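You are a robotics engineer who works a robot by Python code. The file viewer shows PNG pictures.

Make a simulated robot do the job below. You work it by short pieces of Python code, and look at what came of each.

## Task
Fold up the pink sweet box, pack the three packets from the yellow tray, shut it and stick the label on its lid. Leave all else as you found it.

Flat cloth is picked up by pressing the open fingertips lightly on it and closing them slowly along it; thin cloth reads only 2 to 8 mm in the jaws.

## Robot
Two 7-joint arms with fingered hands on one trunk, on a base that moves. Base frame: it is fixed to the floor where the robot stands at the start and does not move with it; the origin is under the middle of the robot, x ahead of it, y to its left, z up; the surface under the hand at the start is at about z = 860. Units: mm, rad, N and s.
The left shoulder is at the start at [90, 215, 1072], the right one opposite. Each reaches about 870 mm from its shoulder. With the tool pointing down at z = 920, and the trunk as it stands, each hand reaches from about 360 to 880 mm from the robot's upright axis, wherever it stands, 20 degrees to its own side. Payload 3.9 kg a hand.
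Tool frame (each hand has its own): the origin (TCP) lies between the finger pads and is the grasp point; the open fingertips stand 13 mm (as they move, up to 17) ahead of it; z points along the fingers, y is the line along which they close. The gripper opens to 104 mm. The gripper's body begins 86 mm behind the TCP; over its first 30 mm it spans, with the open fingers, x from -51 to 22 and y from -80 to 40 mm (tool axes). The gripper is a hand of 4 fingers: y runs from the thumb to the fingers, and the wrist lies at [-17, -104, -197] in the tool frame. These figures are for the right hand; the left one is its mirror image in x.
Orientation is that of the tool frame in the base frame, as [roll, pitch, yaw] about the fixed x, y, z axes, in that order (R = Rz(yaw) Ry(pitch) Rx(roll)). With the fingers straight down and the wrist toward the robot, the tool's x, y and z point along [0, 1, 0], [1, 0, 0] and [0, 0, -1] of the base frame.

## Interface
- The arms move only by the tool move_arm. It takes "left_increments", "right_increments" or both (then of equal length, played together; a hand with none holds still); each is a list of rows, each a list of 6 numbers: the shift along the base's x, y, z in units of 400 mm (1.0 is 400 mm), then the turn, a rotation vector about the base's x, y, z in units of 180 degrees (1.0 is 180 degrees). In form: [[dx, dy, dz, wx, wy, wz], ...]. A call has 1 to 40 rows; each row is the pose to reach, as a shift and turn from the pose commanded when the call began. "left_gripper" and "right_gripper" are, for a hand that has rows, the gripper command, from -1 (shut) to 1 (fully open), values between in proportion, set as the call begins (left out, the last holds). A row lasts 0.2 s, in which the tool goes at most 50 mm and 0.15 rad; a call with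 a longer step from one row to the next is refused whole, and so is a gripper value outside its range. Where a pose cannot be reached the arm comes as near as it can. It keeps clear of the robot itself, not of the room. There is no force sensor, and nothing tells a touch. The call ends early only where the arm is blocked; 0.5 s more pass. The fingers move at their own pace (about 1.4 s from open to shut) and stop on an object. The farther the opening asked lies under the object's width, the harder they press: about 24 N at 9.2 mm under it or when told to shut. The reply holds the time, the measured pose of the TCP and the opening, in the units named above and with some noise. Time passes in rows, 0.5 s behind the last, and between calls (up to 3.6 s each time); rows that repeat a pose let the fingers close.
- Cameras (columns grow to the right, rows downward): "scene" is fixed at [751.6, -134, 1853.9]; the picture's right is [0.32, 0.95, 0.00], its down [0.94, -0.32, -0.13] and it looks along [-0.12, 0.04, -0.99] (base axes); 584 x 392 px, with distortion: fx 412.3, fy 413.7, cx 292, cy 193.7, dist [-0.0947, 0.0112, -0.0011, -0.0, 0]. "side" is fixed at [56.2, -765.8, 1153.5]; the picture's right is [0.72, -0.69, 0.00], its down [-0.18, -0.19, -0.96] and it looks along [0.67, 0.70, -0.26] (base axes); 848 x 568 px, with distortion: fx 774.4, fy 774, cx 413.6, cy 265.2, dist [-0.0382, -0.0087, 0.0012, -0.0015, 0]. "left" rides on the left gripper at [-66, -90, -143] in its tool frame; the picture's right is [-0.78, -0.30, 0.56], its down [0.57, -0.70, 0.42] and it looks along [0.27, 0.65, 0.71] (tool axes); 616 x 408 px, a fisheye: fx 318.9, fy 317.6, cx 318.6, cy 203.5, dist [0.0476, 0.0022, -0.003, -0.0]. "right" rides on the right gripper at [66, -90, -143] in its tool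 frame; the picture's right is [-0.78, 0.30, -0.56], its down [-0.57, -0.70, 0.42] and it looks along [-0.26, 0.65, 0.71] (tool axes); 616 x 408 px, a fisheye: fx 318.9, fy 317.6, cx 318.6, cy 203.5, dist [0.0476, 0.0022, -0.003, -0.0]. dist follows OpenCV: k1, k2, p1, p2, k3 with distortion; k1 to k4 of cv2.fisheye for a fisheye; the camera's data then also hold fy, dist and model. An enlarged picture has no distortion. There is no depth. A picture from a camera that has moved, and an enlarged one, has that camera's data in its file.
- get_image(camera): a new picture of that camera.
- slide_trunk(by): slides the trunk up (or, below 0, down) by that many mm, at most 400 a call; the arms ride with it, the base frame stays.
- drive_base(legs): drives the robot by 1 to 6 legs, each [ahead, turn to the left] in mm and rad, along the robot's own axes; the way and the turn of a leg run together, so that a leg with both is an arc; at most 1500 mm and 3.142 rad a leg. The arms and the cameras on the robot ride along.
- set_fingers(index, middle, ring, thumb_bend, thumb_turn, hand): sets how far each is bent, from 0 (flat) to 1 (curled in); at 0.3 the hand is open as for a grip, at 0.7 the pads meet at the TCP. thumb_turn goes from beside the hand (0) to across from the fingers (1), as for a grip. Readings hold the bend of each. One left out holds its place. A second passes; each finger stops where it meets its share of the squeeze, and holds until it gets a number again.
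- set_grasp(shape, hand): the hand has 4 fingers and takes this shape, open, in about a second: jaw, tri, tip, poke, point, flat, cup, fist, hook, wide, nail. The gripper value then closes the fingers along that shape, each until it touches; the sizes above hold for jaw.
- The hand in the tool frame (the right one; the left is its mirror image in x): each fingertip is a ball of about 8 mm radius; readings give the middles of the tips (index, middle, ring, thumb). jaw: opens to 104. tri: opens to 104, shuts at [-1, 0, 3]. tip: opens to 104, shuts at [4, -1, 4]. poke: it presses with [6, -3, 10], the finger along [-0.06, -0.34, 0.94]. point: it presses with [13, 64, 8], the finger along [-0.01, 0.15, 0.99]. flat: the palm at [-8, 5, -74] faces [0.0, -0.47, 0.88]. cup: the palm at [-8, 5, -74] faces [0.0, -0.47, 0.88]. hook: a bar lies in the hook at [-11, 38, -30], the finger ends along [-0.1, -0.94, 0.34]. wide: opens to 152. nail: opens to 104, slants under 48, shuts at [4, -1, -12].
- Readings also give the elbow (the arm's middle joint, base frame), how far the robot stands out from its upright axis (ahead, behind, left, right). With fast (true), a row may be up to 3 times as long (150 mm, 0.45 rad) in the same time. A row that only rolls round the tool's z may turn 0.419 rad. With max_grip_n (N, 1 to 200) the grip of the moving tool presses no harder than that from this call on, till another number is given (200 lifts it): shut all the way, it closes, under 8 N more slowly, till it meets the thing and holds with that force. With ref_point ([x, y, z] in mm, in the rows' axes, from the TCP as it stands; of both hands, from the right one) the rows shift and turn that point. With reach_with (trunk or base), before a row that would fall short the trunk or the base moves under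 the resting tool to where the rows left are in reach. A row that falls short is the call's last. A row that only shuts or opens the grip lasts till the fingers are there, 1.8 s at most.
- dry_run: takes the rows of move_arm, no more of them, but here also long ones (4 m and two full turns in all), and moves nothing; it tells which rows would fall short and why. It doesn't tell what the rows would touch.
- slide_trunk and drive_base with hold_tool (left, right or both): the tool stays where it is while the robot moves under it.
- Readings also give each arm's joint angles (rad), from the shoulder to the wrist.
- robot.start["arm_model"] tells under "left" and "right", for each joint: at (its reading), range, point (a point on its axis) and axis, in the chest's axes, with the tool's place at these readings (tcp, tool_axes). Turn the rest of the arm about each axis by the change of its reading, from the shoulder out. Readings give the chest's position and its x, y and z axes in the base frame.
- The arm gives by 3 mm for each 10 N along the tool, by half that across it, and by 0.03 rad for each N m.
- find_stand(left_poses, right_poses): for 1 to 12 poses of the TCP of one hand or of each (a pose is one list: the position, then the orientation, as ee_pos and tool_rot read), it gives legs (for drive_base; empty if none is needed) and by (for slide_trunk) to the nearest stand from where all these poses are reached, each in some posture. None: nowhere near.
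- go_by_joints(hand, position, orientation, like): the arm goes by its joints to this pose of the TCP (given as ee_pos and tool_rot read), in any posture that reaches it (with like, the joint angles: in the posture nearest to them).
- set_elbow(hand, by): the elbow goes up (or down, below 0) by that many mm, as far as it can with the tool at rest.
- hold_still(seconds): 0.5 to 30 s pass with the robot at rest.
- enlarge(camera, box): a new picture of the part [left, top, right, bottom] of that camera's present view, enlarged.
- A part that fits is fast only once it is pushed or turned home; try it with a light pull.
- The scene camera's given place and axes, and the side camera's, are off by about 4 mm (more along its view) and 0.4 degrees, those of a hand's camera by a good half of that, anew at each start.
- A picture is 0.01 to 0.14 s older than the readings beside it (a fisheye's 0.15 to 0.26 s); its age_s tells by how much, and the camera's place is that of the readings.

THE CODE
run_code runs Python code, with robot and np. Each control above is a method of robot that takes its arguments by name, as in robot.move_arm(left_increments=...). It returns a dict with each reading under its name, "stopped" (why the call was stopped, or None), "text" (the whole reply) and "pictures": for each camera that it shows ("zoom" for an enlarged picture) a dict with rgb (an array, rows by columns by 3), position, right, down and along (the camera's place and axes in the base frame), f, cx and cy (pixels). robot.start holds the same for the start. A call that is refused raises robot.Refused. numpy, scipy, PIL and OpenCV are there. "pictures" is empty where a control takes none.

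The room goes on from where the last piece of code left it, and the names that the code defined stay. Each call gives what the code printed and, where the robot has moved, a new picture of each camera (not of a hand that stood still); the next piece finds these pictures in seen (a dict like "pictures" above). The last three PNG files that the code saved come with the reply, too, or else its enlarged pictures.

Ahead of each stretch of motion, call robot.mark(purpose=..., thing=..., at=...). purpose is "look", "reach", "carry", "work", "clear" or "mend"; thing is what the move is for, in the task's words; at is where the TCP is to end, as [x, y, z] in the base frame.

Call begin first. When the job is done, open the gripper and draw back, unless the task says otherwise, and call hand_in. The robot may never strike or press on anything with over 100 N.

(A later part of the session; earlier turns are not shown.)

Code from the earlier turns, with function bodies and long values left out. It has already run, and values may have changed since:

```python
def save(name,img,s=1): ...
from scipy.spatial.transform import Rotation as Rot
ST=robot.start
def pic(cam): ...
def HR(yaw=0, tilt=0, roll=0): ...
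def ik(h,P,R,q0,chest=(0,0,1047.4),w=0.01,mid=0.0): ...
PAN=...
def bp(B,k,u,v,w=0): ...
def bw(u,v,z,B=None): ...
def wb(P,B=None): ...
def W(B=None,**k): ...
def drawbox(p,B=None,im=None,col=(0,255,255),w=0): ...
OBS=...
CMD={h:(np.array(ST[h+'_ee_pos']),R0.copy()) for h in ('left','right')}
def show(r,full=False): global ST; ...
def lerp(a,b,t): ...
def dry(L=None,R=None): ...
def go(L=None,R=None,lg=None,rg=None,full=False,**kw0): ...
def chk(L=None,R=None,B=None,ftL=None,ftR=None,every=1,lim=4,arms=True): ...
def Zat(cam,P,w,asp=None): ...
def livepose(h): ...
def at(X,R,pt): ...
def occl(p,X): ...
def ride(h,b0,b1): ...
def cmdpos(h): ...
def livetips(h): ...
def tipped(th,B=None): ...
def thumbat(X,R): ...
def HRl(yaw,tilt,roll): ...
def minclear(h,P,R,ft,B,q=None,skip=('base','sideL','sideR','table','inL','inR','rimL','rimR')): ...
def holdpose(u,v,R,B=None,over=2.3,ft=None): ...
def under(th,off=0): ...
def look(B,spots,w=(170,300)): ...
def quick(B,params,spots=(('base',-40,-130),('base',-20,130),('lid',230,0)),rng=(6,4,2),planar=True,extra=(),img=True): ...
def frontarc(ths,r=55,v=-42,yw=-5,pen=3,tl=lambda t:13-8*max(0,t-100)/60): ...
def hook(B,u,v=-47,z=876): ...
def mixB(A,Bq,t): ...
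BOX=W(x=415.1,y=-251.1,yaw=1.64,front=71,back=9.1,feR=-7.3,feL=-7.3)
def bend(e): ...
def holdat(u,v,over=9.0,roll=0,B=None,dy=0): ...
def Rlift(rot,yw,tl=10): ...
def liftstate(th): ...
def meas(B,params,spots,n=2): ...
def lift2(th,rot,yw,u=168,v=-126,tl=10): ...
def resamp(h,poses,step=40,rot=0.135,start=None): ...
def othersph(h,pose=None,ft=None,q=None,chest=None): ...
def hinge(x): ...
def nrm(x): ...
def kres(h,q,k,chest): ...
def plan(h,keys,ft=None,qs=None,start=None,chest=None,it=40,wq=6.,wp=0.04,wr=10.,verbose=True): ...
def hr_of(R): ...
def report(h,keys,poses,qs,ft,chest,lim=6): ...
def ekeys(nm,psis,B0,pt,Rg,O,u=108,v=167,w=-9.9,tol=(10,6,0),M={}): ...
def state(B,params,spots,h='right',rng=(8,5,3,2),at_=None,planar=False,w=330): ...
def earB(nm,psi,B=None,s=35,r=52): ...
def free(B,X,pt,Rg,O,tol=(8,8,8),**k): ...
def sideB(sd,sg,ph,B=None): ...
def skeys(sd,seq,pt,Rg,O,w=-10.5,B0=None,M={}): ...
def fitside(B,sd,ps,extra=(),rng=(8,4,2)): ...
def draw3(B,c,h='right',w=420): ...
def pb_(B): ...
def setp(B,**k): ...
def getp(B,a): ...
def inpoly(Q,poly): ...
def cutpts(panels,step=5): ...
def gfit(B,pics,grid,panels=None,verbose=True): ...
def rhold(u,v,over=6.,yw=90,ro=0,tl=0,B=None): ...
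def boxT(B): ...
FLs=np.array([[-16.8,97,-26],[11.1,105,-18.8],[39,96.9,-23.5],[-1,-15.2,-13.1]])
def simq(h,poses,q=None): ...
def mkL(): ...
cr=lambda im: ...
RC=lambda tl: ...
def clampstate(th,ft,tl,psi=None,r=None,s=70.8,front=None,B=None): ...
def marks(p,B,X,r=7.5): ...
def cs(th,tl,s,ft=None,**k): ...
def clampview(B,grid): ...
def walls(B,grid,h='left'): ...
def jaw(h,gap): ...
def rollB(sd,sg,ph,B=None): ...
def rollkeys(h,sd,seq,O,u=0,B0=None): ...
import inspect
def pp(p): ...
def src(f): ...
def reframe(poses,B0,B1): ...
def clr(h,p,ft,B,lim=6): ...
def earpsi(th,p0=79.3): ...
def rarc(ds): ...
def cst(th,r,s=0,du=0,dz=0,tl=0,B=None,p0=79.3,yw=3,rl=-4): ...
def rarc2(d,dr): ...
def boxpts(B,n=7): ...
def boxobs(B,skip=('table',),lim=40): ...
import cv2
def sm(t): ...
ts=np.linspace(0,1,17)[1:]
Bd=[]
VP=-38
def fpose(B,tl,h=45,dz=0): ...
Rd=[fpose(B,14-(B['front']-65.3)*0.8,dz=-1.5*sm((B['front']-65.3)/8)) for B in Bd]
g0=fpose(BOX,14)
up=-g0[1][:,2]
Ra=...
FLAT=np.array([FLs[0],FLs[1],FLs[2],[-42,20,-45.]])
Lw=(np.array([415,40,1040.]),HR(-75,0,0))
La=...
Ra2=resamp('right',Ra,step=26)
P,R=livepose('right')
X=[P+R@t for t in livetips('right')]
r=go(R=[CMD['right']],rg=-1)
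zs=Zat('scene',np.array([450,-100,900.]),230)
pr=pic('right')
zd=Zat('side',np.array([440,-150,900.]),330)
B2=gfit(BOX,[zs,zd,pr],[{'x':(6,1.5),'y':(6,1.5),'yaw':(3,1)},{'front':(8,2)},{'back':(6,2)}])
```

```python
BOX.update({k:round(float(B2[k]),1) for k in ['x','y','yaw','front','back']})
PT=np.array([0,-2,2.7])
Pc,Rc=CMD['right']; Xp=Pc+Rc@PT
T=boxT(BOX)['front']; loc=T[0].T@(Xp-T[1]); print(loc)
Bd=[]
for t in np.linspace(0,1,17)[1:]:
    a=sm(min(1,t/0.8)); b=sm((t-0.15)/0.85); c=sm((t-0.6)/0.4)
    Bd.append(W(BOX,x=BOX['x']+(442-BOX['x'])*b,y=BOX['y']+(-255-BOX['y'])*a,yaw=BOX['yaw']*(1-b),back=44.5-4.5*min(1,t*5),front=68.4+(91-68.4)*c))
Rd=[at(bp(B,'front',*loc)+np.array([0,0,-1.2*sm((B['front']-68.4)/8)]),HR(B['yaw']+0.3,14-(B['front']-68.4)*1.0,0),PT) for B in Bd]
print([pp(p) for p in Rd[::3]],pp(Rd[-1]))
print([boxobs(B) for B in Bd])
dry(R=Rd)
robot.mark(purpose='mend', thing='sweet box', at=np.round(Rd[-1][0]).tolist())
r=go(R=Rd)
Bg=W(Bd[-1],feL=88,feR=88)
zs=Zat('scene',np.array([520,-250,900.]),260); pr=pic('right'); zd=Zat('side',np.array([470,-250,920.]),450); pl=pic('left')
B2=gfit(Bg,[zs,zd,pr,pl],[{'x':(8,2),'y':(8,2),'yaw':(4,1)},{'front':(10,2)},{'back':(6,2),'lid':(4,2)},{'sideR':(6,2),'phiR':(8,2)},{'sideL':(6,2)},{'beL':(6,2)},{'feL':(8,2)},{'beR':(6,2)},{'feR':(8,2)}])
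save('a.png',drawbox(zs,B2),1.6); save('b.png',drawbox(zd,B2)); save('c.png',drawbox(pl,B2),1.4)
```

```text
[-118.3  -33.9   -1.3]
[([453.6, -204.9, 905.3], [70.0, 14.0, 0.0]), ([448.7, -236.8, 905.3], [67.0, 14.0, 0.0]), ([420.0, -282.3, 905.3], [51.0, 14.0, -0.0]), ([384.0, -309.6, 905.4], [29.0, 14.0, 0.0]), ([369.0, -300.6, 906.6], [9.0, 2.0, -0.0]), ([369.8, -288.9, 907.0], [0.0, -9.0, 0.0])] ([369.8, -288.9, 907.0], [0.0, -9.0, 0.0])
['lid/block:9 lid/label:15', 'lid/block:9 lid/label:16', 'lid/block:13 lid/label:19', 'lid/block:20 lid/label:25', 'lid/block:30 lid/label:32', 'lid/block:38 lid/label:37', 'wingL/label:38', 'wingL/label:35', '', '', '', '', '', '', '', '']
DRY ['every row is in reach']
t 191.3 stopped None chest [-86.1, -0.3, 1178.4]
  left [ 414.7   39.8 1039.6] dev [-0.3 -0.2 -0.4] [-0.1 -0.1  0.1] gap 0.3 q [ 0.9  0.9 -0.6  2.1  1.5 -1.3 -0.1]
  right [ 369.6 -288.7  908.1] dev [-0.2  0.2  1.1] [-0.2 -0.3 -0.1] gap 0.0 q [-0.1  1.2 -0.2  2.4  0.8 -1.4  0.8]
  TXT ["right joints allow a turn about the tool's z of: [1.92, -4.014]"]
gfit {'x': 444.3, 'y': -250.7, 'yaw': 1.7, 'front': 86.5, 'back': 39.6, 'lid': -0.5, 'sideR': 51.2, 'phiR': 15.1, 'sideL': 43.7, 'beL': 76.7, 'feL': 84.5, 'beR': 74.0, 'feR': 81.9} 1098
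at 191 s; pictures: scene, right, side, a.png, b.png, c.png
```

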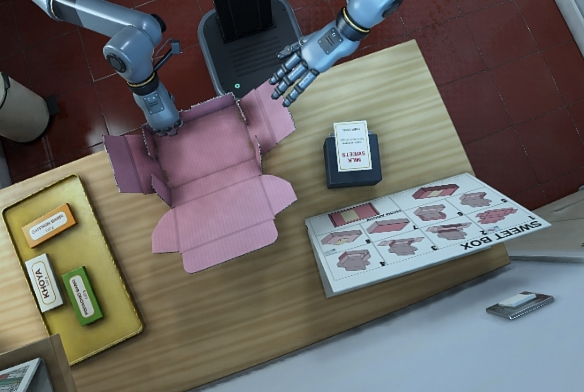

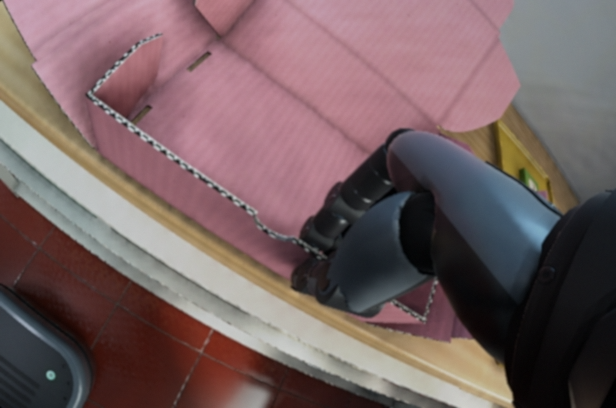

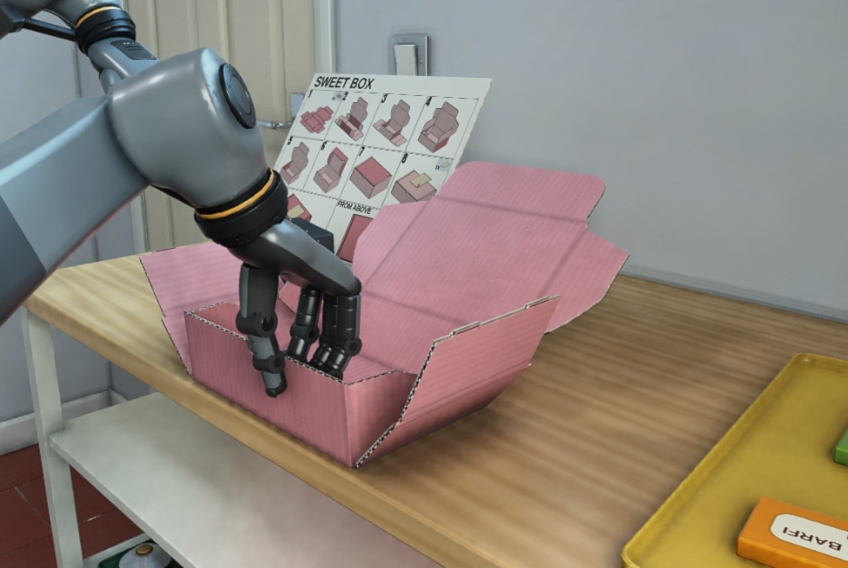

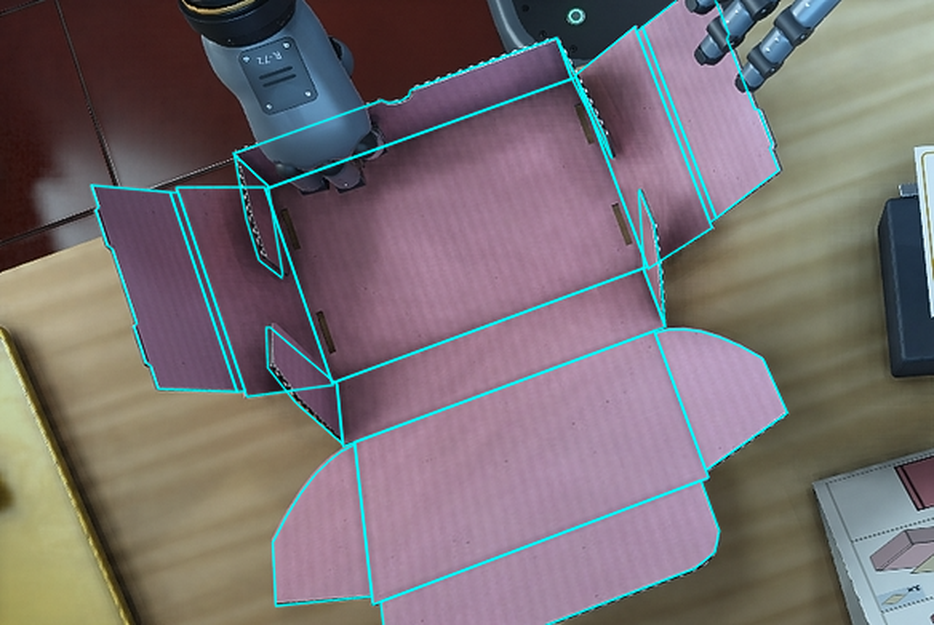

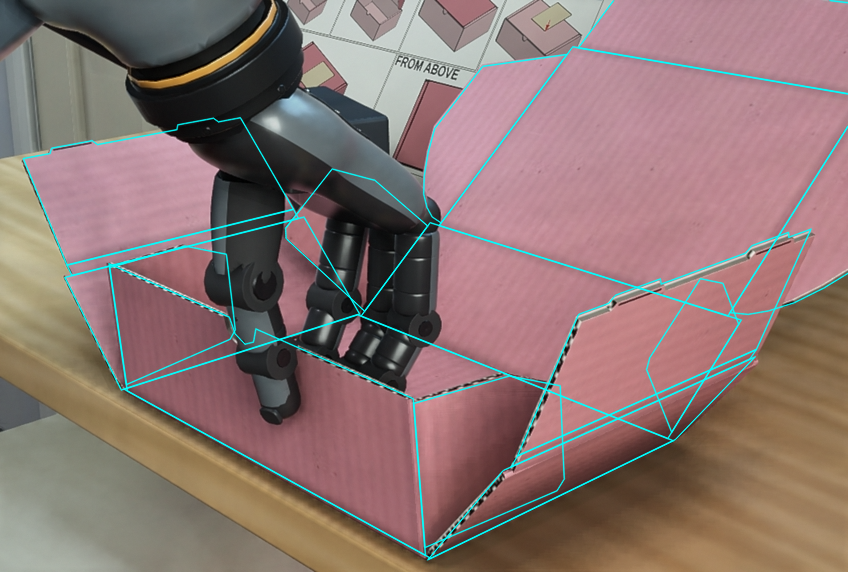

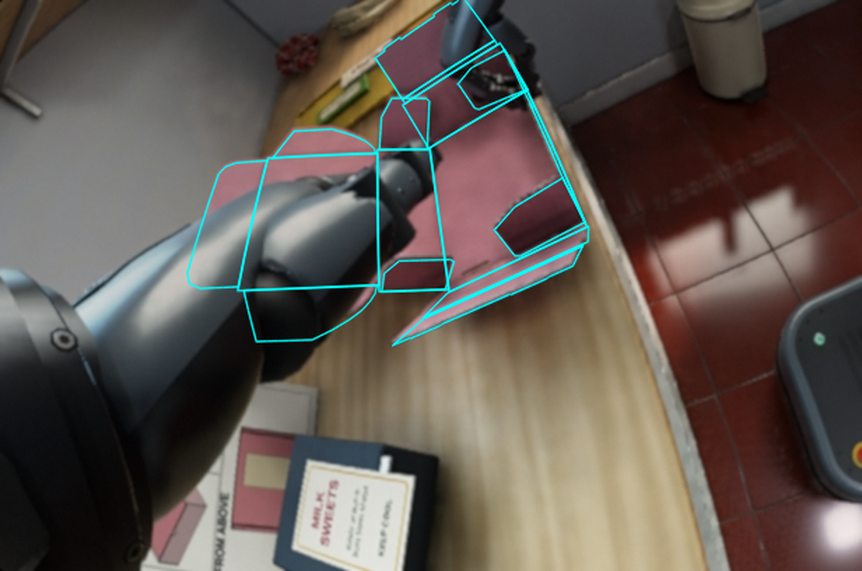

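```python
BOX.update({k:round(float(B2[k]),1) for k in B2})
FLAT=livetips('left').copy(); print(FLAT, ST['left_bend'])
fd=np.array([0,0.88,0.47]); fd/=np.linalg.norm(fd)
base_={0:np.array([-13,29,-80.]),1:np.array([11,32,-78.]),2:np.array([36,28,-81.])}
def axpt(i,back=12):
    d=FLAT[i]-base_[i]; d/=np.linalg.norm(d); return FLAT[i]-back*d
IA,MA,RA=axpt(0),axpt(1),axpt(2); print(IA,MA,RA,[(x@np.array([0,-.47,.88])) for x in (IA,MA,RA)])
def vpose(th,psi,pre=0,rho=None,yw=-90,tilt=0,B=None,d0=3.2,du=0,dv=0,roll=0):
    B=B or BOX
    Bk=W(B,back=th,beL=psi)
    d=max(0,d0*(63-th)/23); t=np.array([-13,25.])/28.2
    A=bp(Bk,'beL',137.5+d*t[0],158+d*t[1],0)
    a=np.radians(B['yaw']); eu=np.array([np.cos(a),np.sin(a),0]); ev=np.array([-np.sin(a),np.cos(a),0]); ez=np.array([0,0,1.])
    rho=max(0,68-th)*0.85 if rho is None else rho
    R=Rot.from_rotvec(ev*np.radians(rho)).as_matrix()@HR(yw+B['yaw'],tilt,roll)
    f=R@(FLAT[2]-base_[2]); f/=np.linalg.norm(f)
    na=np.radians(min(90,th+26.6)); n=eu*np.cos(na)+ez*np.sin(na)
    e=np.cross(n,ev)
    nn=np.cross(e,f); nn/=np.linalg.norm(nn); nn*=np.sign(nn[2])
    C=A+8.3*nn-pre*ez+du*eu+dv*ev+np.array([-1.5,-1.1,-0.5])
    return at(C,R,RA),Bk
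OR=othersph('right')
for yw in (-90,-78):
  for tilt in (0,6):
    print('yw',yw,'tilt',tilt)
    for th,psi in ((40,77),(55,79),(70,84),(90,90)):
        p,Bk=vpose(th,psi,yw=yw,tilt=tilt)
        q=ik('left',p[0],p[1],np.array(ST['left_joint angles']),np.array(ST['chest position'])) if False else None
        print(th,pp(p),clr('left',p,FLAT,Bk,14))
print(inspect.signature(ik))
```

```text
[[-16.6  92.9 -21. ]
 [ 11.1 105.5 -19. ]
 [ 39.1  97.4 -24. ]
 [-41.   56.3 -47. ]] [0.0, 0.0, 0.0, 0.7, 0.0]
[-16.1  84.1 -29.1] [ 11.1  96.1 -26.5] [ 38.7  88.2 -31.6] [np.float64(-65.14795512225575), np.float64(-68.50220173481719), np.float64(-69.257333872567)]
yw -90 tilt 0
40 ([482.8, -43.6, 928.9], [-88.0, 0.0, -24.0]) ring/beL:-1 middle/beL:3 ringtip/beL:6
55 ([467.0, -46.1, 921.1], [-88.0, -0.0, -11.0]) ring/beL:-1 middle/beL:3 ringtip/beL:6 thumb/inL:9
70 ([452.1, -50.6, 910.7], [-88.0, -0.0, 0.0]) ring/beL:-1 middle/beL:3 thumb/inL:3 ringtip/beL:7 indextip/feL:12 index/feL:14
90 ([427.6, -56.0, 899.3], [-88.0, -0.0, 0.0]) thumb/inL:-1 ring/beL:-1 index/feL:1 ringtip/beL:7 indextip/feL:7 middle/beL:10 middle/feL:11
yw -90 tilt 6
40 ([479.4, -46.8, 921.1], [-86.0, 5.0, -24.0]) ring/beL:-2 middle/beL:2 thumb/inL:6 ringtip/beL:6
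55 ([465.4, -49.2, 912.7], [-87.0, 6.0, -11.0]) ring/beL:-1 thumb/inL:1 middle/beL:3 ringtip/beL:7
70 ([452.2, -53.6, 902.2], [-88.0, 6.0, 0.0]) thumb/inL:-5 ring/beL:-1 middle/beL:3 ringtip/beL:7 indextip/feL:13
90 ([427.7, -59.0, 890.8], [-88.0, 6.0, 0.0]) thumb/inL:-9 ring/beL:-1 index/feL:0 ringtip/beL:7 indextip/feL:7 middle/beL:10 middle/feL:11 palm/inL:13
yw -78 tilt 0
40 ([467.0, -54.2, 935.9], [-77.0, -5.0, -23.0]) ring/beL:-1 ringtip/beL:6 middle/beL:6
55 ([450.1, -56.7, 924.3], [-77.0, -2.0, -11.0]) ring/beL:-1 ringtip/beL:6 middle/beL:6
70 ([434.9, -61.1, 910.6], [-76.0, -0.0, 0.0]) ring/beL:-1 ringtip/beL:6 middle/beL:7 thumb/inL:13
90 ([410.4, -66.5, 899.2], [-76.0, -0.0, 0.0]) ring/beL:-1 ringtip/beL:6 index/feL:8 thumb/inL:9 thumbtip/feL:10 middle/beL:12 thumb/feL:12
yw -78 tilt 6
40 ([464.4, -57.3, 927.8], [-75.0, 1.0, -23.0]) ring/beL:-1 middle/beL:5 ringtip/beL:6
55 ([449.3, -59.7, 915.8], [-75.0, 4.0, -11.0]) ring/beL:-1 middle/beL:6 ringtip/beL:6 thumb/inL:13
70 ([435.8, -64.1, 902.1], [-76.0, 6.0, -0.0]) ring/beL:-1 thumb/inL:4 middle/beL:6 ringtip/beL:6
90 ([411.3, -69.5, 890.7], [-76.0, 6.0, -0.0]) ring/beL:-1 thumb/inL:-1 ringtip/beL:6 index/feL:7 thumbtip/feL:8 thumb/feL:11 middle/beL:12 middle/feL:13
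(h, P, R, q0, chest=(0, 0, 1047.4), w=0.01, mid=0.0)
at 191 s; pictures: scene, side
```

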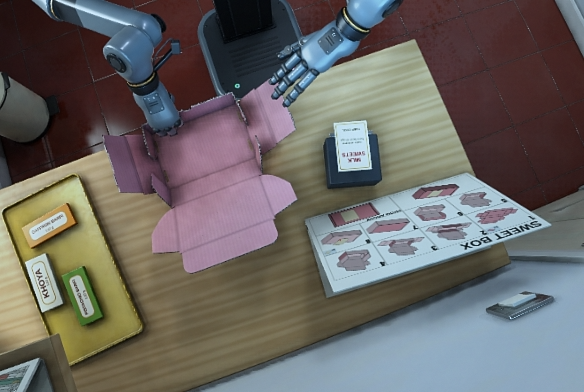

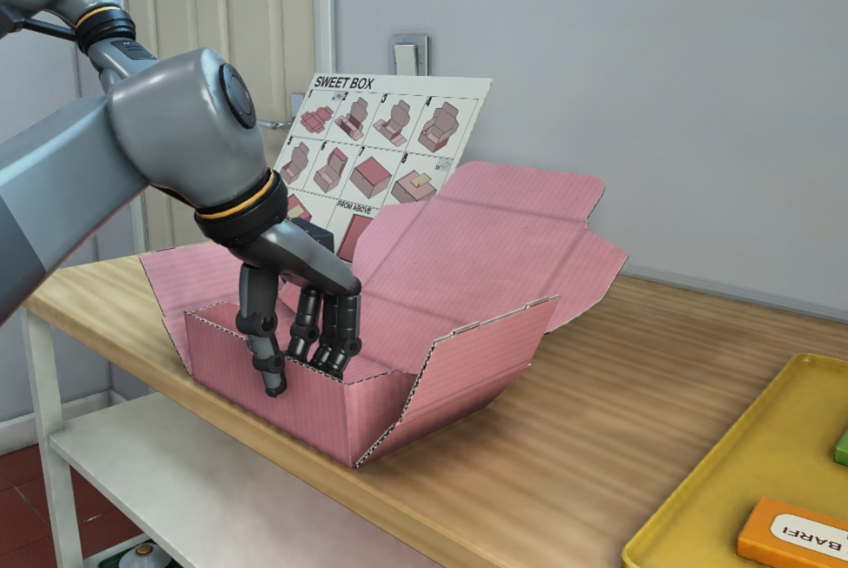

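```python
def vpose(th,psi,pre=0,rho=None,yw=-90,tilt=4,B=None,d0=3.2,du=0,dv=-4.5,roll=0):
    B=B or BOX
    Bk=W(B,back=th,beL=psi)
    d=max(0,d0*(63-th)/23); t=np.array([-13,25.])/28.2
    A=bp(Bk,'beL',137.5+d*t[0],158+d*t[1],0)
    a=np.radians(B['yaw']); eu=np.array([np.cos(a),np.sin(a),0]); ev=np.array([-np.sin(a),np.cos(a),0]); ez=np.array([0,0,1.])
    R=Rot.from_rotvec(ev*np.radians(rho)).as_matrix()@HR(yw+B['yaw'],tilt,roll)
    na=np.radians(min(90,th+26.6)); n=eu*np.cos(na)+ez*np.sin(na)
    C=A+7.7*n-pre*ez+du*eu+dv*ev+np.array([-1.5,-1.1,-0.5])
    return at(C,R,FLAT[2]),Bk
#      th  psi pre rho  yaw
VS=[(39.6,76.7,-26,24,-80),(39.6,76.7,-10,24,-82),(39.6,76.7,1,24,-83),(44,77,2.5,22,-84),(50,77.5,3,19,-85),(57,78.5,3,15,-87),(64,80,3,11,-89),(71,81.5,3,8,-91),(78,83,3,6,-93),(84,84.5,3,4.5,-94),(89,85.5,3,3.5,-94.5)]
VP_=[vpose(th,psi,pre,rho,yw) for th,psi,pre,rho,yw in VS]
for s,(p,Bk) in zip(VS,VP_):
    print(s,pp(p),clr('left',p,FLAT,Bk,10), [wb(p[0]+p[1]@FLAT[i],BOX).round(0).tolist() for i in (0,2)])
Lap=resamp('left',[(VP_[0][0][0]+np.array([-10,15,30.]),VP_[0][0][1]),VP_[0][0],VP_[1][0]],step=26)
chk(L=Lap,B=BOX,ftL=FLAT,ftR=livetips('right'),lim=10)
dry(L=Lap+[v[0] for v in VP_[2:]])
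```

```text
(39.6, 76.7, -26, 24, -80) ([469.2, -43.9, 963.6], [-78.0, -0.0, -24.0])  [[42.0, 113.0, 989.0], [94.0, 119.0, 969.0]]
(39.6, 76.7, -10, 24, -82) ([471.9, -41.9, 946.3], [-79.0, 0.0, -24.0]) ringtip/beL:8 [[42.0, 115.0, 973.0], [94.0, 119.0, 953.0]]
(39.6, 76.7, 1, 24, -83) ([473.3, -41.0, 934.7], [-80.0, 1.0, -24.0]) ringtip/beL:-1 ring/beL:0 middle/beL:5 [[41.0, 116.0, 962.0], [94.0, 119.0, 942.0]]
(44, 77, 2.5, 22, -84) ([469.2, -40.6, 931.8], [-81.0, 1.0, -22.0]) ringtip/beL:-2 ring/beL:-1 middle/beL:5 [[35.0, 117.0, 960.0], [88.0, 118.0, 942.0]]
(50, 77.5, 3, 19, -85) ([463.3, -40.5, 928.9], [-82.0, 2.0, -19.0]) ringtip/beL:-2 ring/beL:-2 middle/beL:5 [[26.0, 117.0, 958.0], [80.0, 118.0, 943.0]]
(57, 78.5, 3, 15, -87) ([457.9, -40.0, 924.5], [-84.0, 3.0, -15.0]) ringtip/beL:-2 ring/beL:-2 middle/beL:6 thumb/inL:9 [[16.0, 118.0, 954.0], [70.0, 117.0, 943.0]]
(64, 80, 3, 11, -89) ([452.9, -40.0, 919.7], [-87.0, 4.0, -11.0]) ringtip/beL:-2 ring/beL:-2 thumb/inL:4 middle/beL:6 [[5.0, 119.0, 949.0], [61.0, 116.0, 942.0]]
(71, 81.5, 3, 8, -91) ([448.0, -39.9, 914.9], [-89.0, 4.0, -8.0]) ringtip/beL:-2 thumb/inL:-2 ring/beL:-1 middle/beL:7 [[-4.0, 120.0, 945.0], [51.0, 114.0, 940.0]]
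(78, 83, 3, 6, -93) ([443.2, -40.0, 910.0], [-91.0, 4.0, -6.0]) thumb/inL:-7 ringtip/beL:-2 ring/beL:-1 middle/beL:8 middletip/beL:10 [[-13.0, 120.0, 940.0], [42.0, 113.0, 937.0]]
(84, 84.5, 3, 4.5, -94) ([438.3, -40.7, 905.4], [-92.0, 4.0, -5.0]) thumb/inL:-11 ringtip/beL:-2 ring/beL:-1 indextip/feL:3 index/feL:8 middle/beL:9 [[-21.0, 120.0, 935.0], [35.0, 112.0, 934.0]]
(89, 85.5, 3, 3.5, -94.5) ([433.8, -41.4, 901.2], [-93.0, 4.0, -3.0]) thumb/inL:-14 indextip/feL:-3 ringtip/beL:-2 ring/beL:-1 index/feL:2 [[-26.0, 120.0, 930.0], [29.0, 111.0, 930.0]]
0  |L  |R indextip/front:-5 ringtip/front:-4 middletip/front:-3 thumbtip/front:-2 index/front:-2 thumb/front:-1 ring/front:1 middle/front:2 
1  |L  |R indextip/front:-5 ringtip/front:-4 middletip/front:-3 thumbtip/front:-2 index/front:-2 thumb/front:-1 ring/front:1 middle/front:2 
2  |L  |R indextip/front:-5 ringtip/front:-4 middletip/front:-3 thumbtip/front:-2 index/front:-2 thumb/front:-1 ring/front:1 middle/front:2 
3  |L  |R indextip/front:-5 ringtip/front:-4 middletip/front:-3 thumbtip/front:-2 index/front:-2 thumb/front:-1 ring/front:1 middle/front:2 
4  |L  |R indextip/front:-5 ringtip/front:-4 middletip/front:-3 thumbtip/front:-2 index/front:-2 thumb/front:-1 ring/front:1 middle/front:2 
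5  |L ringtip/beL:8 |R indextip/front:-5 ringtip/front:-4 middletip/front:-3 thumbtip/front:-2 index/front:-2 thumb/front:-1 ring/front:1 middle/front:2 
q end [ 1.1  0.5 -0.8  1.4  1.7 -1.4 -0.4] [-0.1  1.2 -0.2  2.4  0.8 -1.4  0.8]
DRY ['every row is in reach']
at 191 s; pictures: scene, side
```

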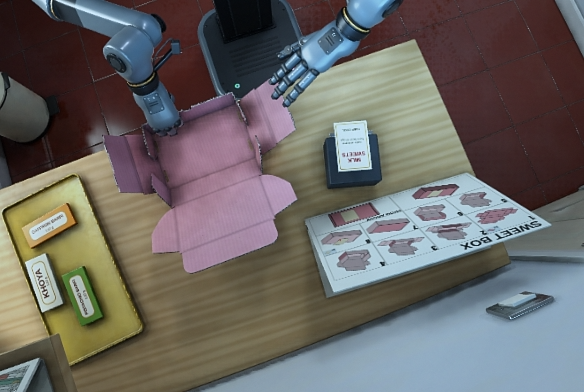

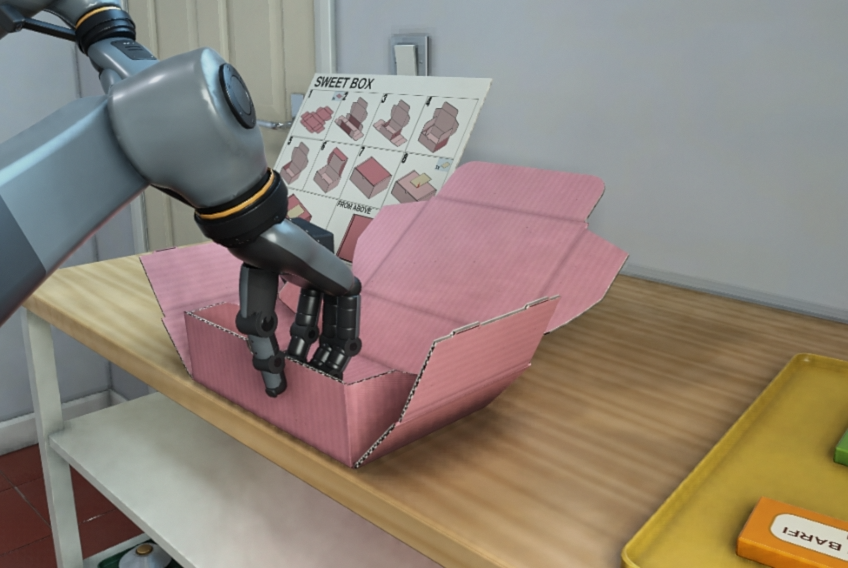

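```python
VS=[(39.6,76.7,-26,24,-80),(39.6,76.7,-10,24,-82),(39.6,76.7,1,24,-83),(44,77,2.5,22,-83.5),(50,77.5,3,19,-84),(57,78.5,3,15,-84.5),(64,80,3,11,-85),(71,81.5,3,8,-85.5),(78,83,3,6,-86),(84,84.5,3,4.5,-86.5),(89,85.5,3,3.5,-87)]
VP_=[vpose(th,psi,pre,rho,yw,tilt=1.5) for th,psi,pre,rho,yw in VS]
for s,(p,Bk) in list(zip(VS,VP_))[2::2]:
    print(s,pp(p),clr('left',p,FLAT,Bk,10), [wb(p[0]+p[1]@FLAT[i],BOX).round(0).tolist() for i in (0,2)])
Lap=resamp('left',[(VP_[0][0][0]+np.array([-10,15,30.]),VP_[0][0][1]),VP_[0][0],VP_[1][0]],step=26)
robot.mark(purpose='mend', thing='left back ear of the sweet box', at=np.round(VP_[1][0][0]).tolist())
r=go(L=Lap)
P,R=livepose('left'); X=[P+R@t for t in livetips('left')]
print([wb(x,BOX).round(1).tolist() for x in X])
c=bp(BOX,'beL',137,158,0)
zs=Zat('scene',c,80); zd=Zat('side',c,130); zl=Zat('left',c,160)
save('a.png',marks(zs,BOX,X),1.3); save('b.png',marks(zd,BOX,X)); save('c.png',marks(zl,BOX,X))
```

```text
(39.6, 76.7, 1, 24, -83) ([474.8, -39.7, 938.6], [-81.0, -1.0, -24.0]) ringtip/beL:-1 ring/beL:0 middle/beL:6 [[42.0, 116.0, 962.0], [94.0, 119.0, 942.0]]
(50, 77.5, 3, 19, -84) ([463.0, -40.1, 933.4], [-82.0, -1.0, -19.0]) ringtip/beL:-2 ring/beL:-1 middle/beL:6 [[26.0, 116.0, 958.0], [80.0, 118.0, 943.0]]
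(64, 80, 3, 11, -85) ([447.3, -42.0, 925.1], [-83.0, 1.0, -11.0]) ringtip/beL:-2 ring/beL:-1 middle/beL:7 [[5.0, 115.0, 950.0], [61.0, 116.0, 942.0]]
(78, 83, 3, 6, -86) ([432.1, -44.0, 915.4], [-84.0, 1.0, -6.0]) ringtip/beL:-2 ring/beL:-1 thumb/inL:2 middle/beL:10 [[-14.0, 114.0, 940.0], [42.0, 113.0, 937.0]]
(89, 85.5, 3, 3.5, -87) ([421.6, -45.4, 906.2], [-85.0, 1.0, -3.0]) thumb/inL:-4 ringtip/beL:-2 indextip/feL:-1 ring/beL:-1 index/feL:1 [[-27.0, 113.0, 930.0], [29.0, 111.0, 930.0]]
t 193.2 stopped None chest [-86.1, -0.1, 1178.4]
  left [472.9 -40.9 951.2] dev [-0.5 -0.2  1. ] [0.  0.1 0.2] gap 0.3 q [ 1.1  0.5 -0.8  1.3  1.7 -1.4 -0.3]
  right [ 369.1 -287.6  908.8] dev [-0.7  1.3  1.8] [-0.1 -0.2 -0.1] gap 0.0 q [-0.1  1.2 -0.2  2.4  0.8 -1.4  0.8]
  TXT ["left joints allow a turn about the tool's z of: [0.698, -2.793]"]
[[41.8, 116.0, 974.3], [66.6, 107.4, 961.3], [92.9, 119.8, 954.3], [24.6, 149.5, 1009.3]]
at 193 s; pictures: scene, left, side, a.png, b.png, c.png
```

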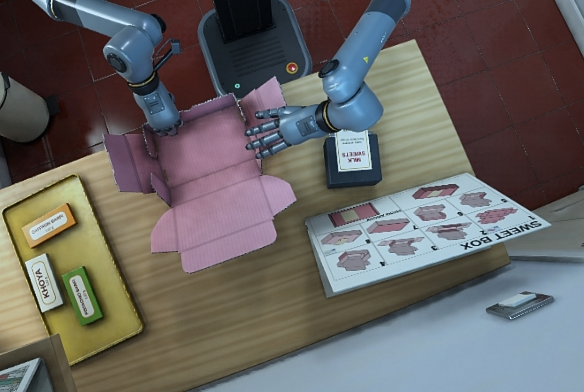

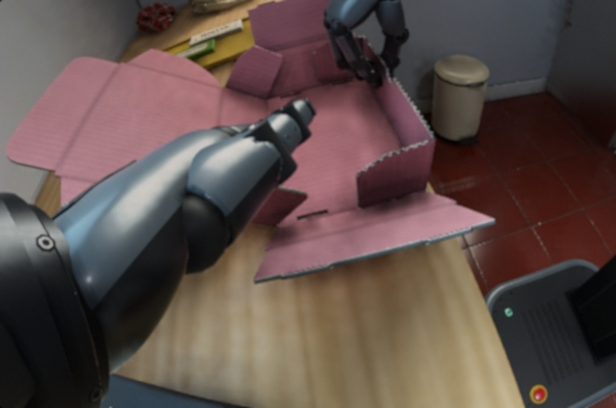

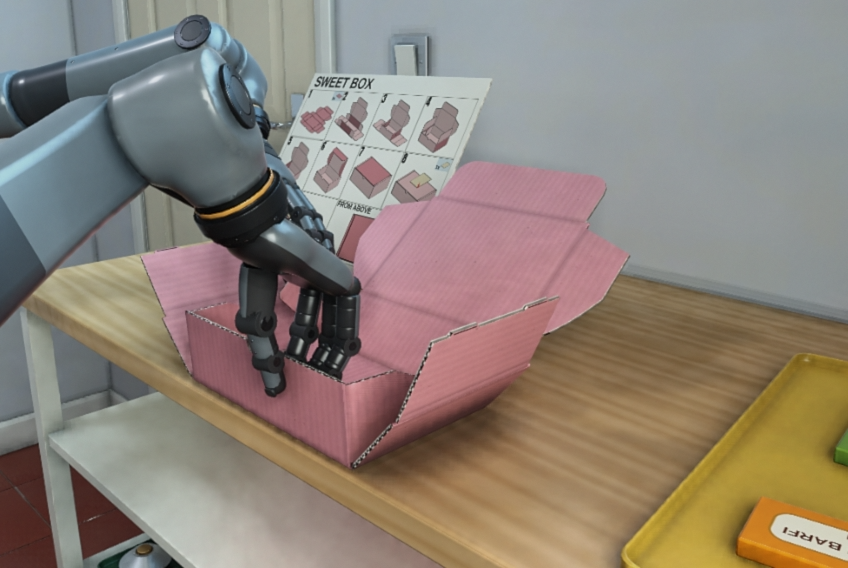

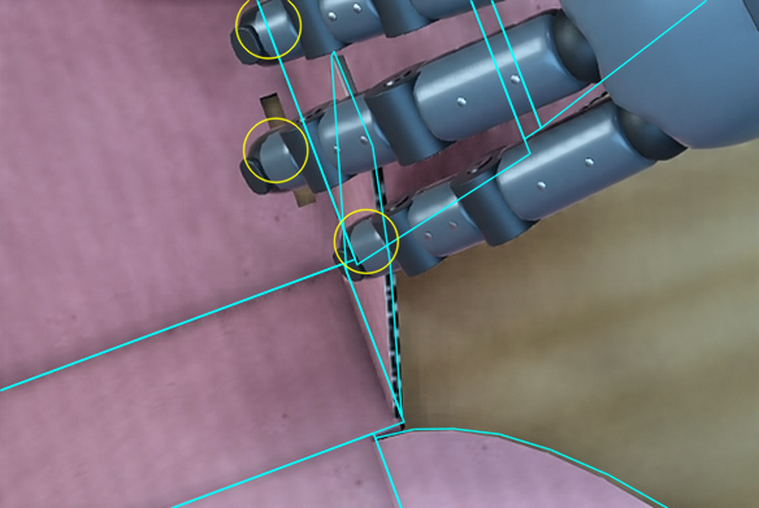

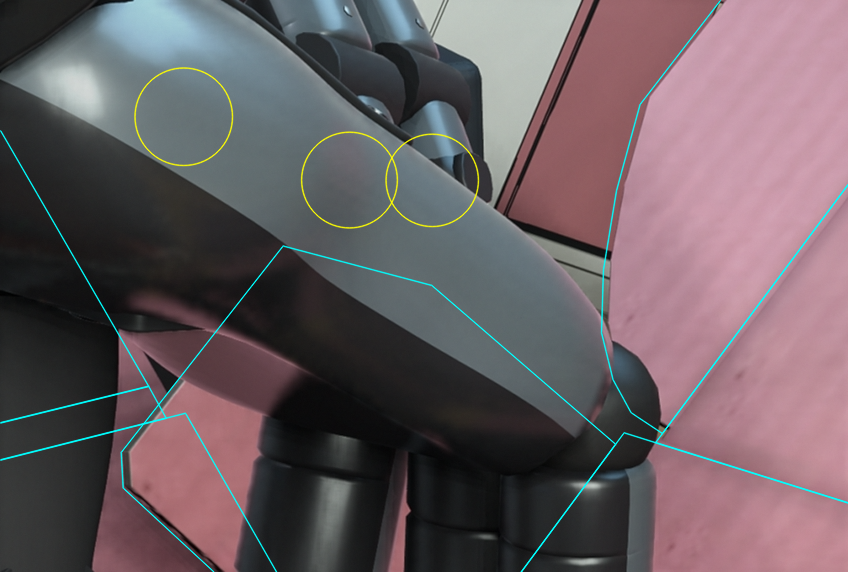

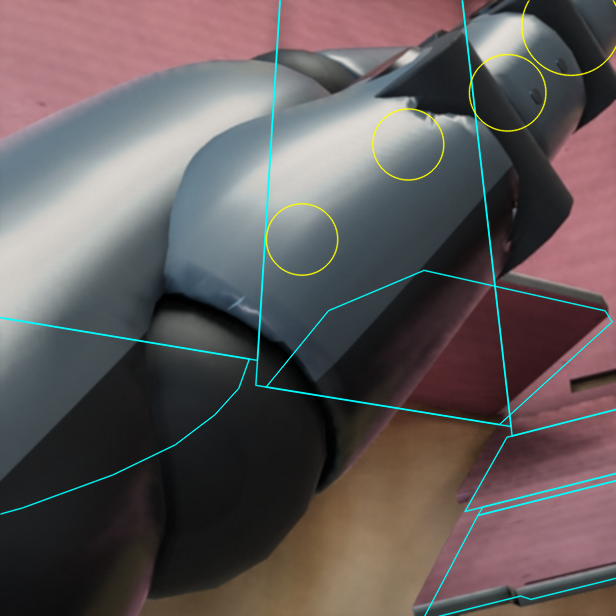

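```python
dus=np.interp([v[0] for v in VS],[40,89],[-1,-3])
VP_=[vpose(th,psi,pre,rho,yw,tilt=1.5,du=du) for (th,psi,pre,rho,yw),du in zip(VS,dus)]
rows=[lerp(VP_[1][0],VP_[2][0],0.55)]+[v[0] for v in VP_[2:]]
robot.mark(purpose='work', thing='back wall of the sweet box', at=np.round(rows[-1][0]).tolist())
r=go(L=rows)
P,R=livepose('left'); X=[P+R@t for t in livetips('left')]
print(livetips('left')-FLAT)
Bg=W(BOX,back=88,beL=86,beR=84,front=88)
zs=Zat('scene',np.array([470,-230,930.]),220); pr=pic('right'); zd=Zat('side',np.array([470,-250,950.]),450); pl=pic('left')
B2=gfit(Bg,[zs,zd,pr,pl],[{'x':(6,2),'y':(6,2),'yaw':(3,1)},{'back':(16,2)},{'front':(8,2)},{'sideR':(6,2)},{'sideL':(10,2)},{'beL':(8,2)},{'feL':(8,2)},{'beR':(8,2)},{'feR':(8,2)}])
print([wb(x,B2).round(1).tolist() for x in X])
c=bw(0,113,925,B2)
save('a.png',marks(Zat('scene',c,90),B2,X),1.4); save('b.png',drawbox(zd,B2)); save('c.png',marks(Zat('right',c,200),B2,X))
```

```text
t 195.7 stopped None chest [-86.1, -0.1, 1178.0]
  left [416.2 -46.5 906.4] dev [-2.4 -1.   0.2] [-0.3  0.1 -0.1] gap 0.3 q [ 0.9  0.7 -0.9  1.9  1.4 -1.2 -0.3]
  right [ 369.1 -287.6  908.8] dev [-0.7  1.3  1.8] [-0.1 -0.2 -0.1] gap 0.0 q [-0.1  1.2 -0.2  2.4  0.8 -1.4  0.8]
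  TXT ["left joints allow a turn about the tool's z of: [2.793, -1.92]"]
[[ 0.8  1.3 -0.8]
 [-0.5 -0.2 -0.1]
 [-0.   0.3 -0. ]
 [-0.3  0.3 -0.1]]
gfit {'x': 443.4, 'y': -250.4, 'yaw': 1.0, 'back': 105.1, 'front': 87.3, 'sideR': 50.5, 'sideL': 42.4, 'beL': 80.3, 'feL': 83.7, 'beR': 94.8, 'feR': 87.4} 680
[[-31.0, 110.7, 932.8], [-4.2, 101.1, 928.9], [24.0, 110.6, 931.8], [-57.3, 147.4, 958.6]]
at 196 s; pictures: scene, left, side, a.png, b.png, c.png
```

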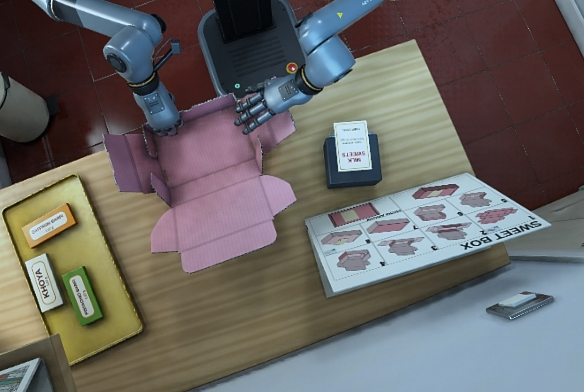

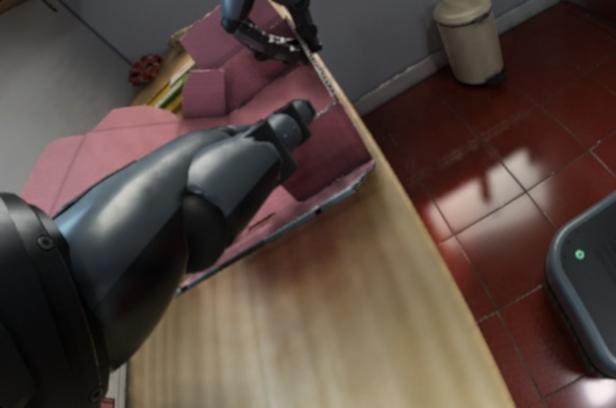

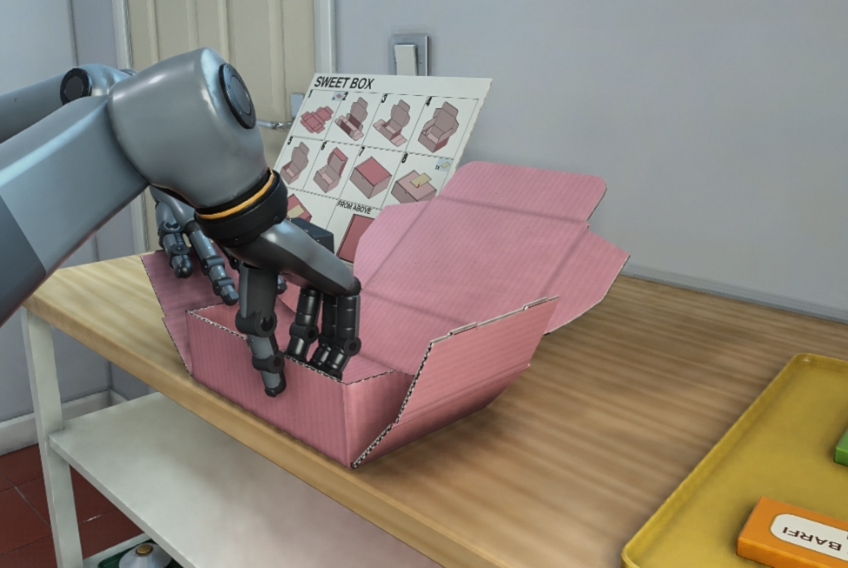

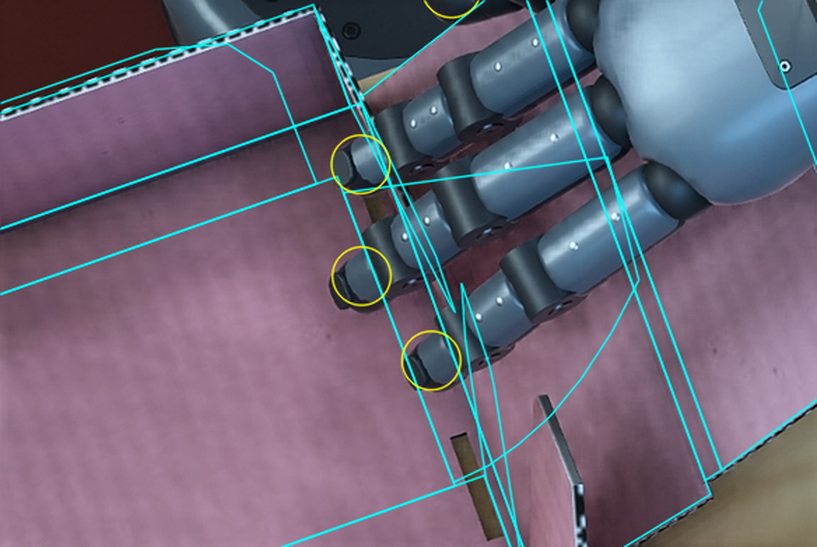

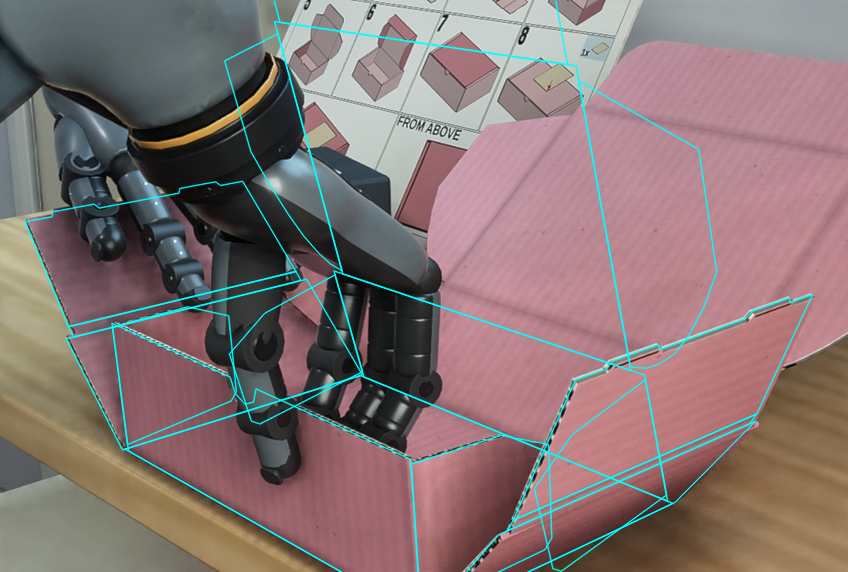

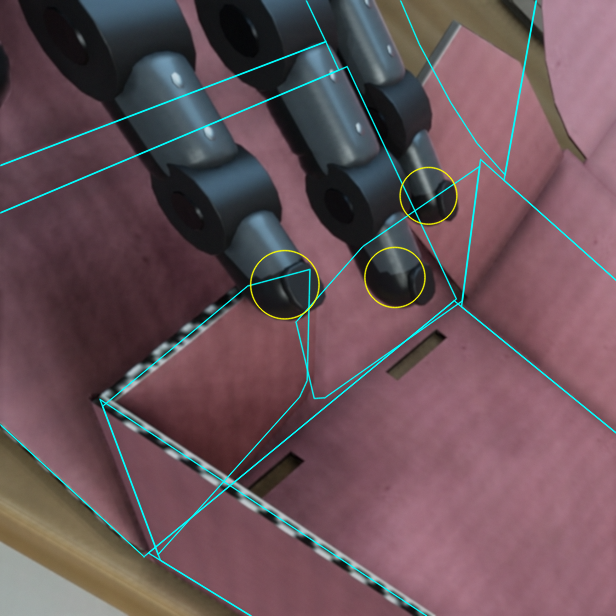

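```python
Bg=W(BOX,x=443.4,y=-250.4,yaw=1.2)
zs2=Zat('scene',bp(Bg,'beL',120,150,0),70)
zs=Zat('scene',np.array([520,-250,900.]),260); zr=Zat('right',bp(Bg,'beL',120,150,0),220)
B2=gfit(Bg,[zs,zd,zs2],[{'x':(3,1),'y':(3,1),'yaw':(1.5,.5)},{'back':(4,1),'lid':(2,1)},{'front':(6,2)},{'sideR':(4,2)},{'sideL':(6,2)},{'beL':(8,1)},{'feL':(6,2)},{'beR':(6,2)},{'feR':(6,2)}])
save('a.png',marks(zs2,B2,X),1.6); save('b.png',marks(zr,B2,X))
print([wb(x,B2).round(1).tolist() for x in X], wb(bp(B2,'beL',137.5,158,0),B2), wb(bp(B2,'feL',-137,158,0),B2))
```

```text
gfit {'x': 444.7, 'y': -250.2, 'yaw': 1.1, 'back': 40.2, 'lid': -1.6, 'front': 86.8, 'sideR': 51.2, 'sideL': 42.4, 'beL': 72.4, 'feL': 85.0, 'beR': 76.4, 'feR': 86.6} 725
[[-32.2, 110.6, 932.8], [-5.4, 100.9, 928.9], [22.8, 110.3, 931.8], [-58.4, 147.3, 958.6]] [ 95.  126.8 935. ] [-33.1 117.2 926.9]
at 196 s; pictures: a.png, b.png
```

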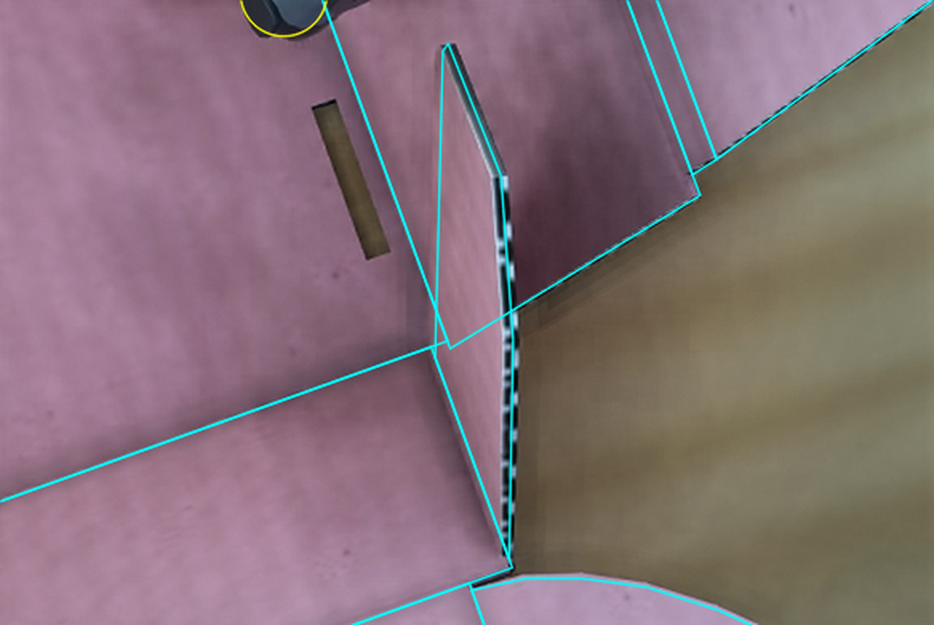

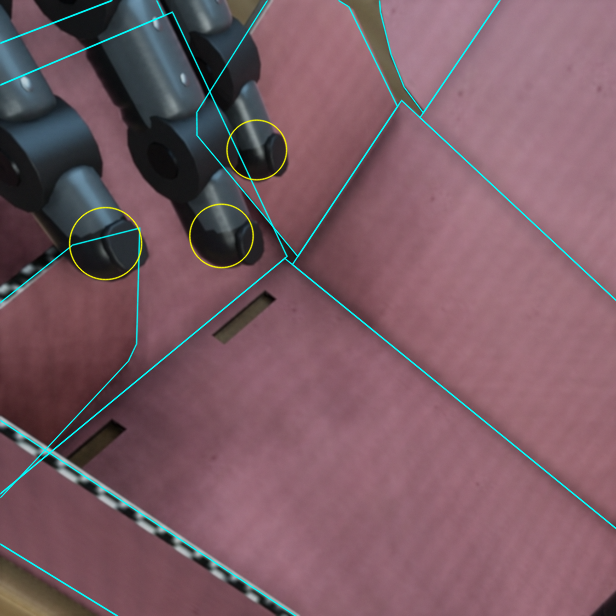

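```python
BOX.update({k:round(float(B2[k]),1) for k in B2})
def vpose2(th,psi,r,na,pre,rho,yw,tilt,dv=0.5,du=0,up=0,B=None):
    B=B or BOX
    Bk=W(B,back=th,beL=psi)
    A=bp(Bk,'beL',74+66.5-3*r/44.7,113.3+r,0)
    a=np.radians(B['yaw']); eu=np.array([np.cos(a),np.sin(a),0]); ev=np.array([-np.sin(a),np.cos(a),0]); ez=np.array([0,0,1.])
    R=Rot.from_rotvec(ev*np.radians(rho)).as_matrix()@HR(yw+B['yaw'],tilt,0)
    n=eu*np.cos(np.radians(na))+ez*np.sin(np.radians(na))
    Hh=bw(74,113.3,861.5,B); rad=Hh-A; rad-=ev*(rad@ev); rad/=np.linalg.norm(rad)
    C=A+8*n+pre*rad+up*ez+du*eu+dv*ev+np.array([-1.2,-0.5,-0.5])
    return at(C,R,FLAT[2]),Bk
#    th   psi   r   na  pre rho yaw tilt du up
VS=[(40.2,72.4,44.7,50,0,27,-83,9,2,26),(40.2,72.4,44.7,50,0,27,-83,9,5,7),(40.2,72.4,44.7,50,1,27,-83,9,0,0),(45,73,44.5,52,2,25,-83.5,9,0,0),(51,74.5,44,56,2.5,22,-84,8.5,0,0),(58,76.5,43.5,62,2.5,18,-84.5,8,0,0),(65,79,43,69,2.5,14,-85,7,0,0),(72,81.5,42.5,76,2.5,10,-85.5,6,0,0),(79,84.5,42,83,2.5,7,-86,4.5,0,0),(85,86.5,42,89,2.5,5,-86.5,3,-1,-0.5),(90,88,42,92,2.5,3.5,-87,2,-2,-1.5)]
VP_=[vpose2(th,psi,r,na,pre,rho,yw,tl,du=du,up=up) for th,psi,r,na,pre,rho,yw,tl,du,up in VS]
for s,(p,Bk) in zip(VS,VP_):
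    print(s[:3],pp(p),clr('left',p,FLAT,Bk,8), [wb(p[0]+p[1]@FLAT[i],BOX).round(0).tolist() for i in (0,2)])
Pl,Rl=CMD['left']
Lap=resamp('left',[(Pl+np.array([4,3,24.]),Rl),lerp((Pl+np.array([0,3,52.]),Rl),VP_[0][0],0.55),VP_[0][0],VP_[1][0]],step=24)
chk(L=Lap,B=BOX,ftL=FLAT,ftR=jaw('right',60),lim=10)
dry(L=Lap+[v[0] for v in VP_[2:]])
```

```text
(40.2, 72.4, 44.7) ([479.2, -35.6, 954.7], [-79.0, 5.0, -27.0])  [[50.0, 124.0, 989.0], [101.0, 127.0, 967.0]]
(40.2, 72.4, 44.7) ([482.2, -35.6, 935.7], [-79.0, 5.0, -27.0]) ringtip/beL:6 [[53.0, 124.0, 970.0], [104.0, 127.0, 948.0]]
(40.2, 72.4, 44.7) ([476.9, -35.7, 927.7], [-79.0, 5.0, -27.0]) ringtip/beL:-3 ring/beL:1 middle/beL:4 [[47.0, 124.0, 962.0], [99.0, 127.0, 940.0]]
(45, 73, 44.5) ([471.6, -35.8, 925.9], [-79.0, 5.0, -25.0]) ringtip/beL:-4 ring/beL:0 middle/beL:4 [[40.0, 124.0, 961.0], [92.0, 126.0, 940.0]]
(51, 74.5, 44) ([465.3, -36.5, 924.1], [-80.0, 6.0, -22.0]) ringtip/beL:-4 ring/beL:-0 middle/beL:4 [[31.0, 123.0, 959.0], [84.0, 125.0, 941.0]]
(58, 76.5, 43.5) ([458.0, -37.5, 921.2], [-81.0, 6.0, -18.0]) ringtip/beL:-4 ring/beL:-0 middle/beL:5 thumb/inL:7 [[20.0, 122.0, 956.0], [74.0, 123.0, 942.0]]
(65, 79, 43) ([450.9, -38.5, 918.3], [-82.0, 6.0, -14.0]) ringtip/beL:-4 ring/beL:0 thumb/inL:5 middle/beL:5 middletip/beL:8 [[10.0, 121.0, 952.0], [65.0, 122.0, 941.0]]
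(72, 81.5, 42.5) ([444.1, -39.5, 914.4], [-83.0, 5.0, -10.0]) ringtip/beL:-4 ring/beL:0 thumb/inL:1 middle/beL:6 middletip/beL:8 [[-1.0, 119.0, 946.0], [55.0, 120.0, 940.0]]
(79, 84.5, 42) ([437.3, -40.7, 911.3], [-84.0, 4.0, -7.0]) ringtip/beL:-4 thumb/inL:-1 ring/beL:1 middle/beL:7 middletip/beL:7 [[-10.0, 118.0, 941.0], [46.0, 117.0, 937.0]]
(85, 86.5, 42) ([430.3, -41.1, 908.3], [-85.0, 3.0, -5.0]) ringtip/beL:-4 thumb/inL:-3 ring/beL:0 indextip/feL:4 middletip/beL:8 middle/beL:8 [[-19.0, 117.0, 935.0], [37.0, 116.0, 933.0]]
(90, 88, 42) ([424.9, -41.4, 904.4], [-86.0, 2.0, -3.0]) ringtip/beL:-5 thumb/inL:-5 indextip/feL:-4 ring/beL:-0 index/feL:0 [[-26.0, 116.0, 929.0], [30.0, 115.0, 929.0]]
0  |L  |R  
1  |L  |R  
2  |L  |R  
3  |L  |R  
4  |L ringtip/beL:6 ring/beL:10 |R  
q end [ 1.   0.5 -0.7  1.3  1.8 -1.4 -0.5] [-0.1  1.2 -0.2  2.4  0.8 -1.4  0.8]
DRY ['every row is in reach']
at 196 s; pictures: scene, side
```

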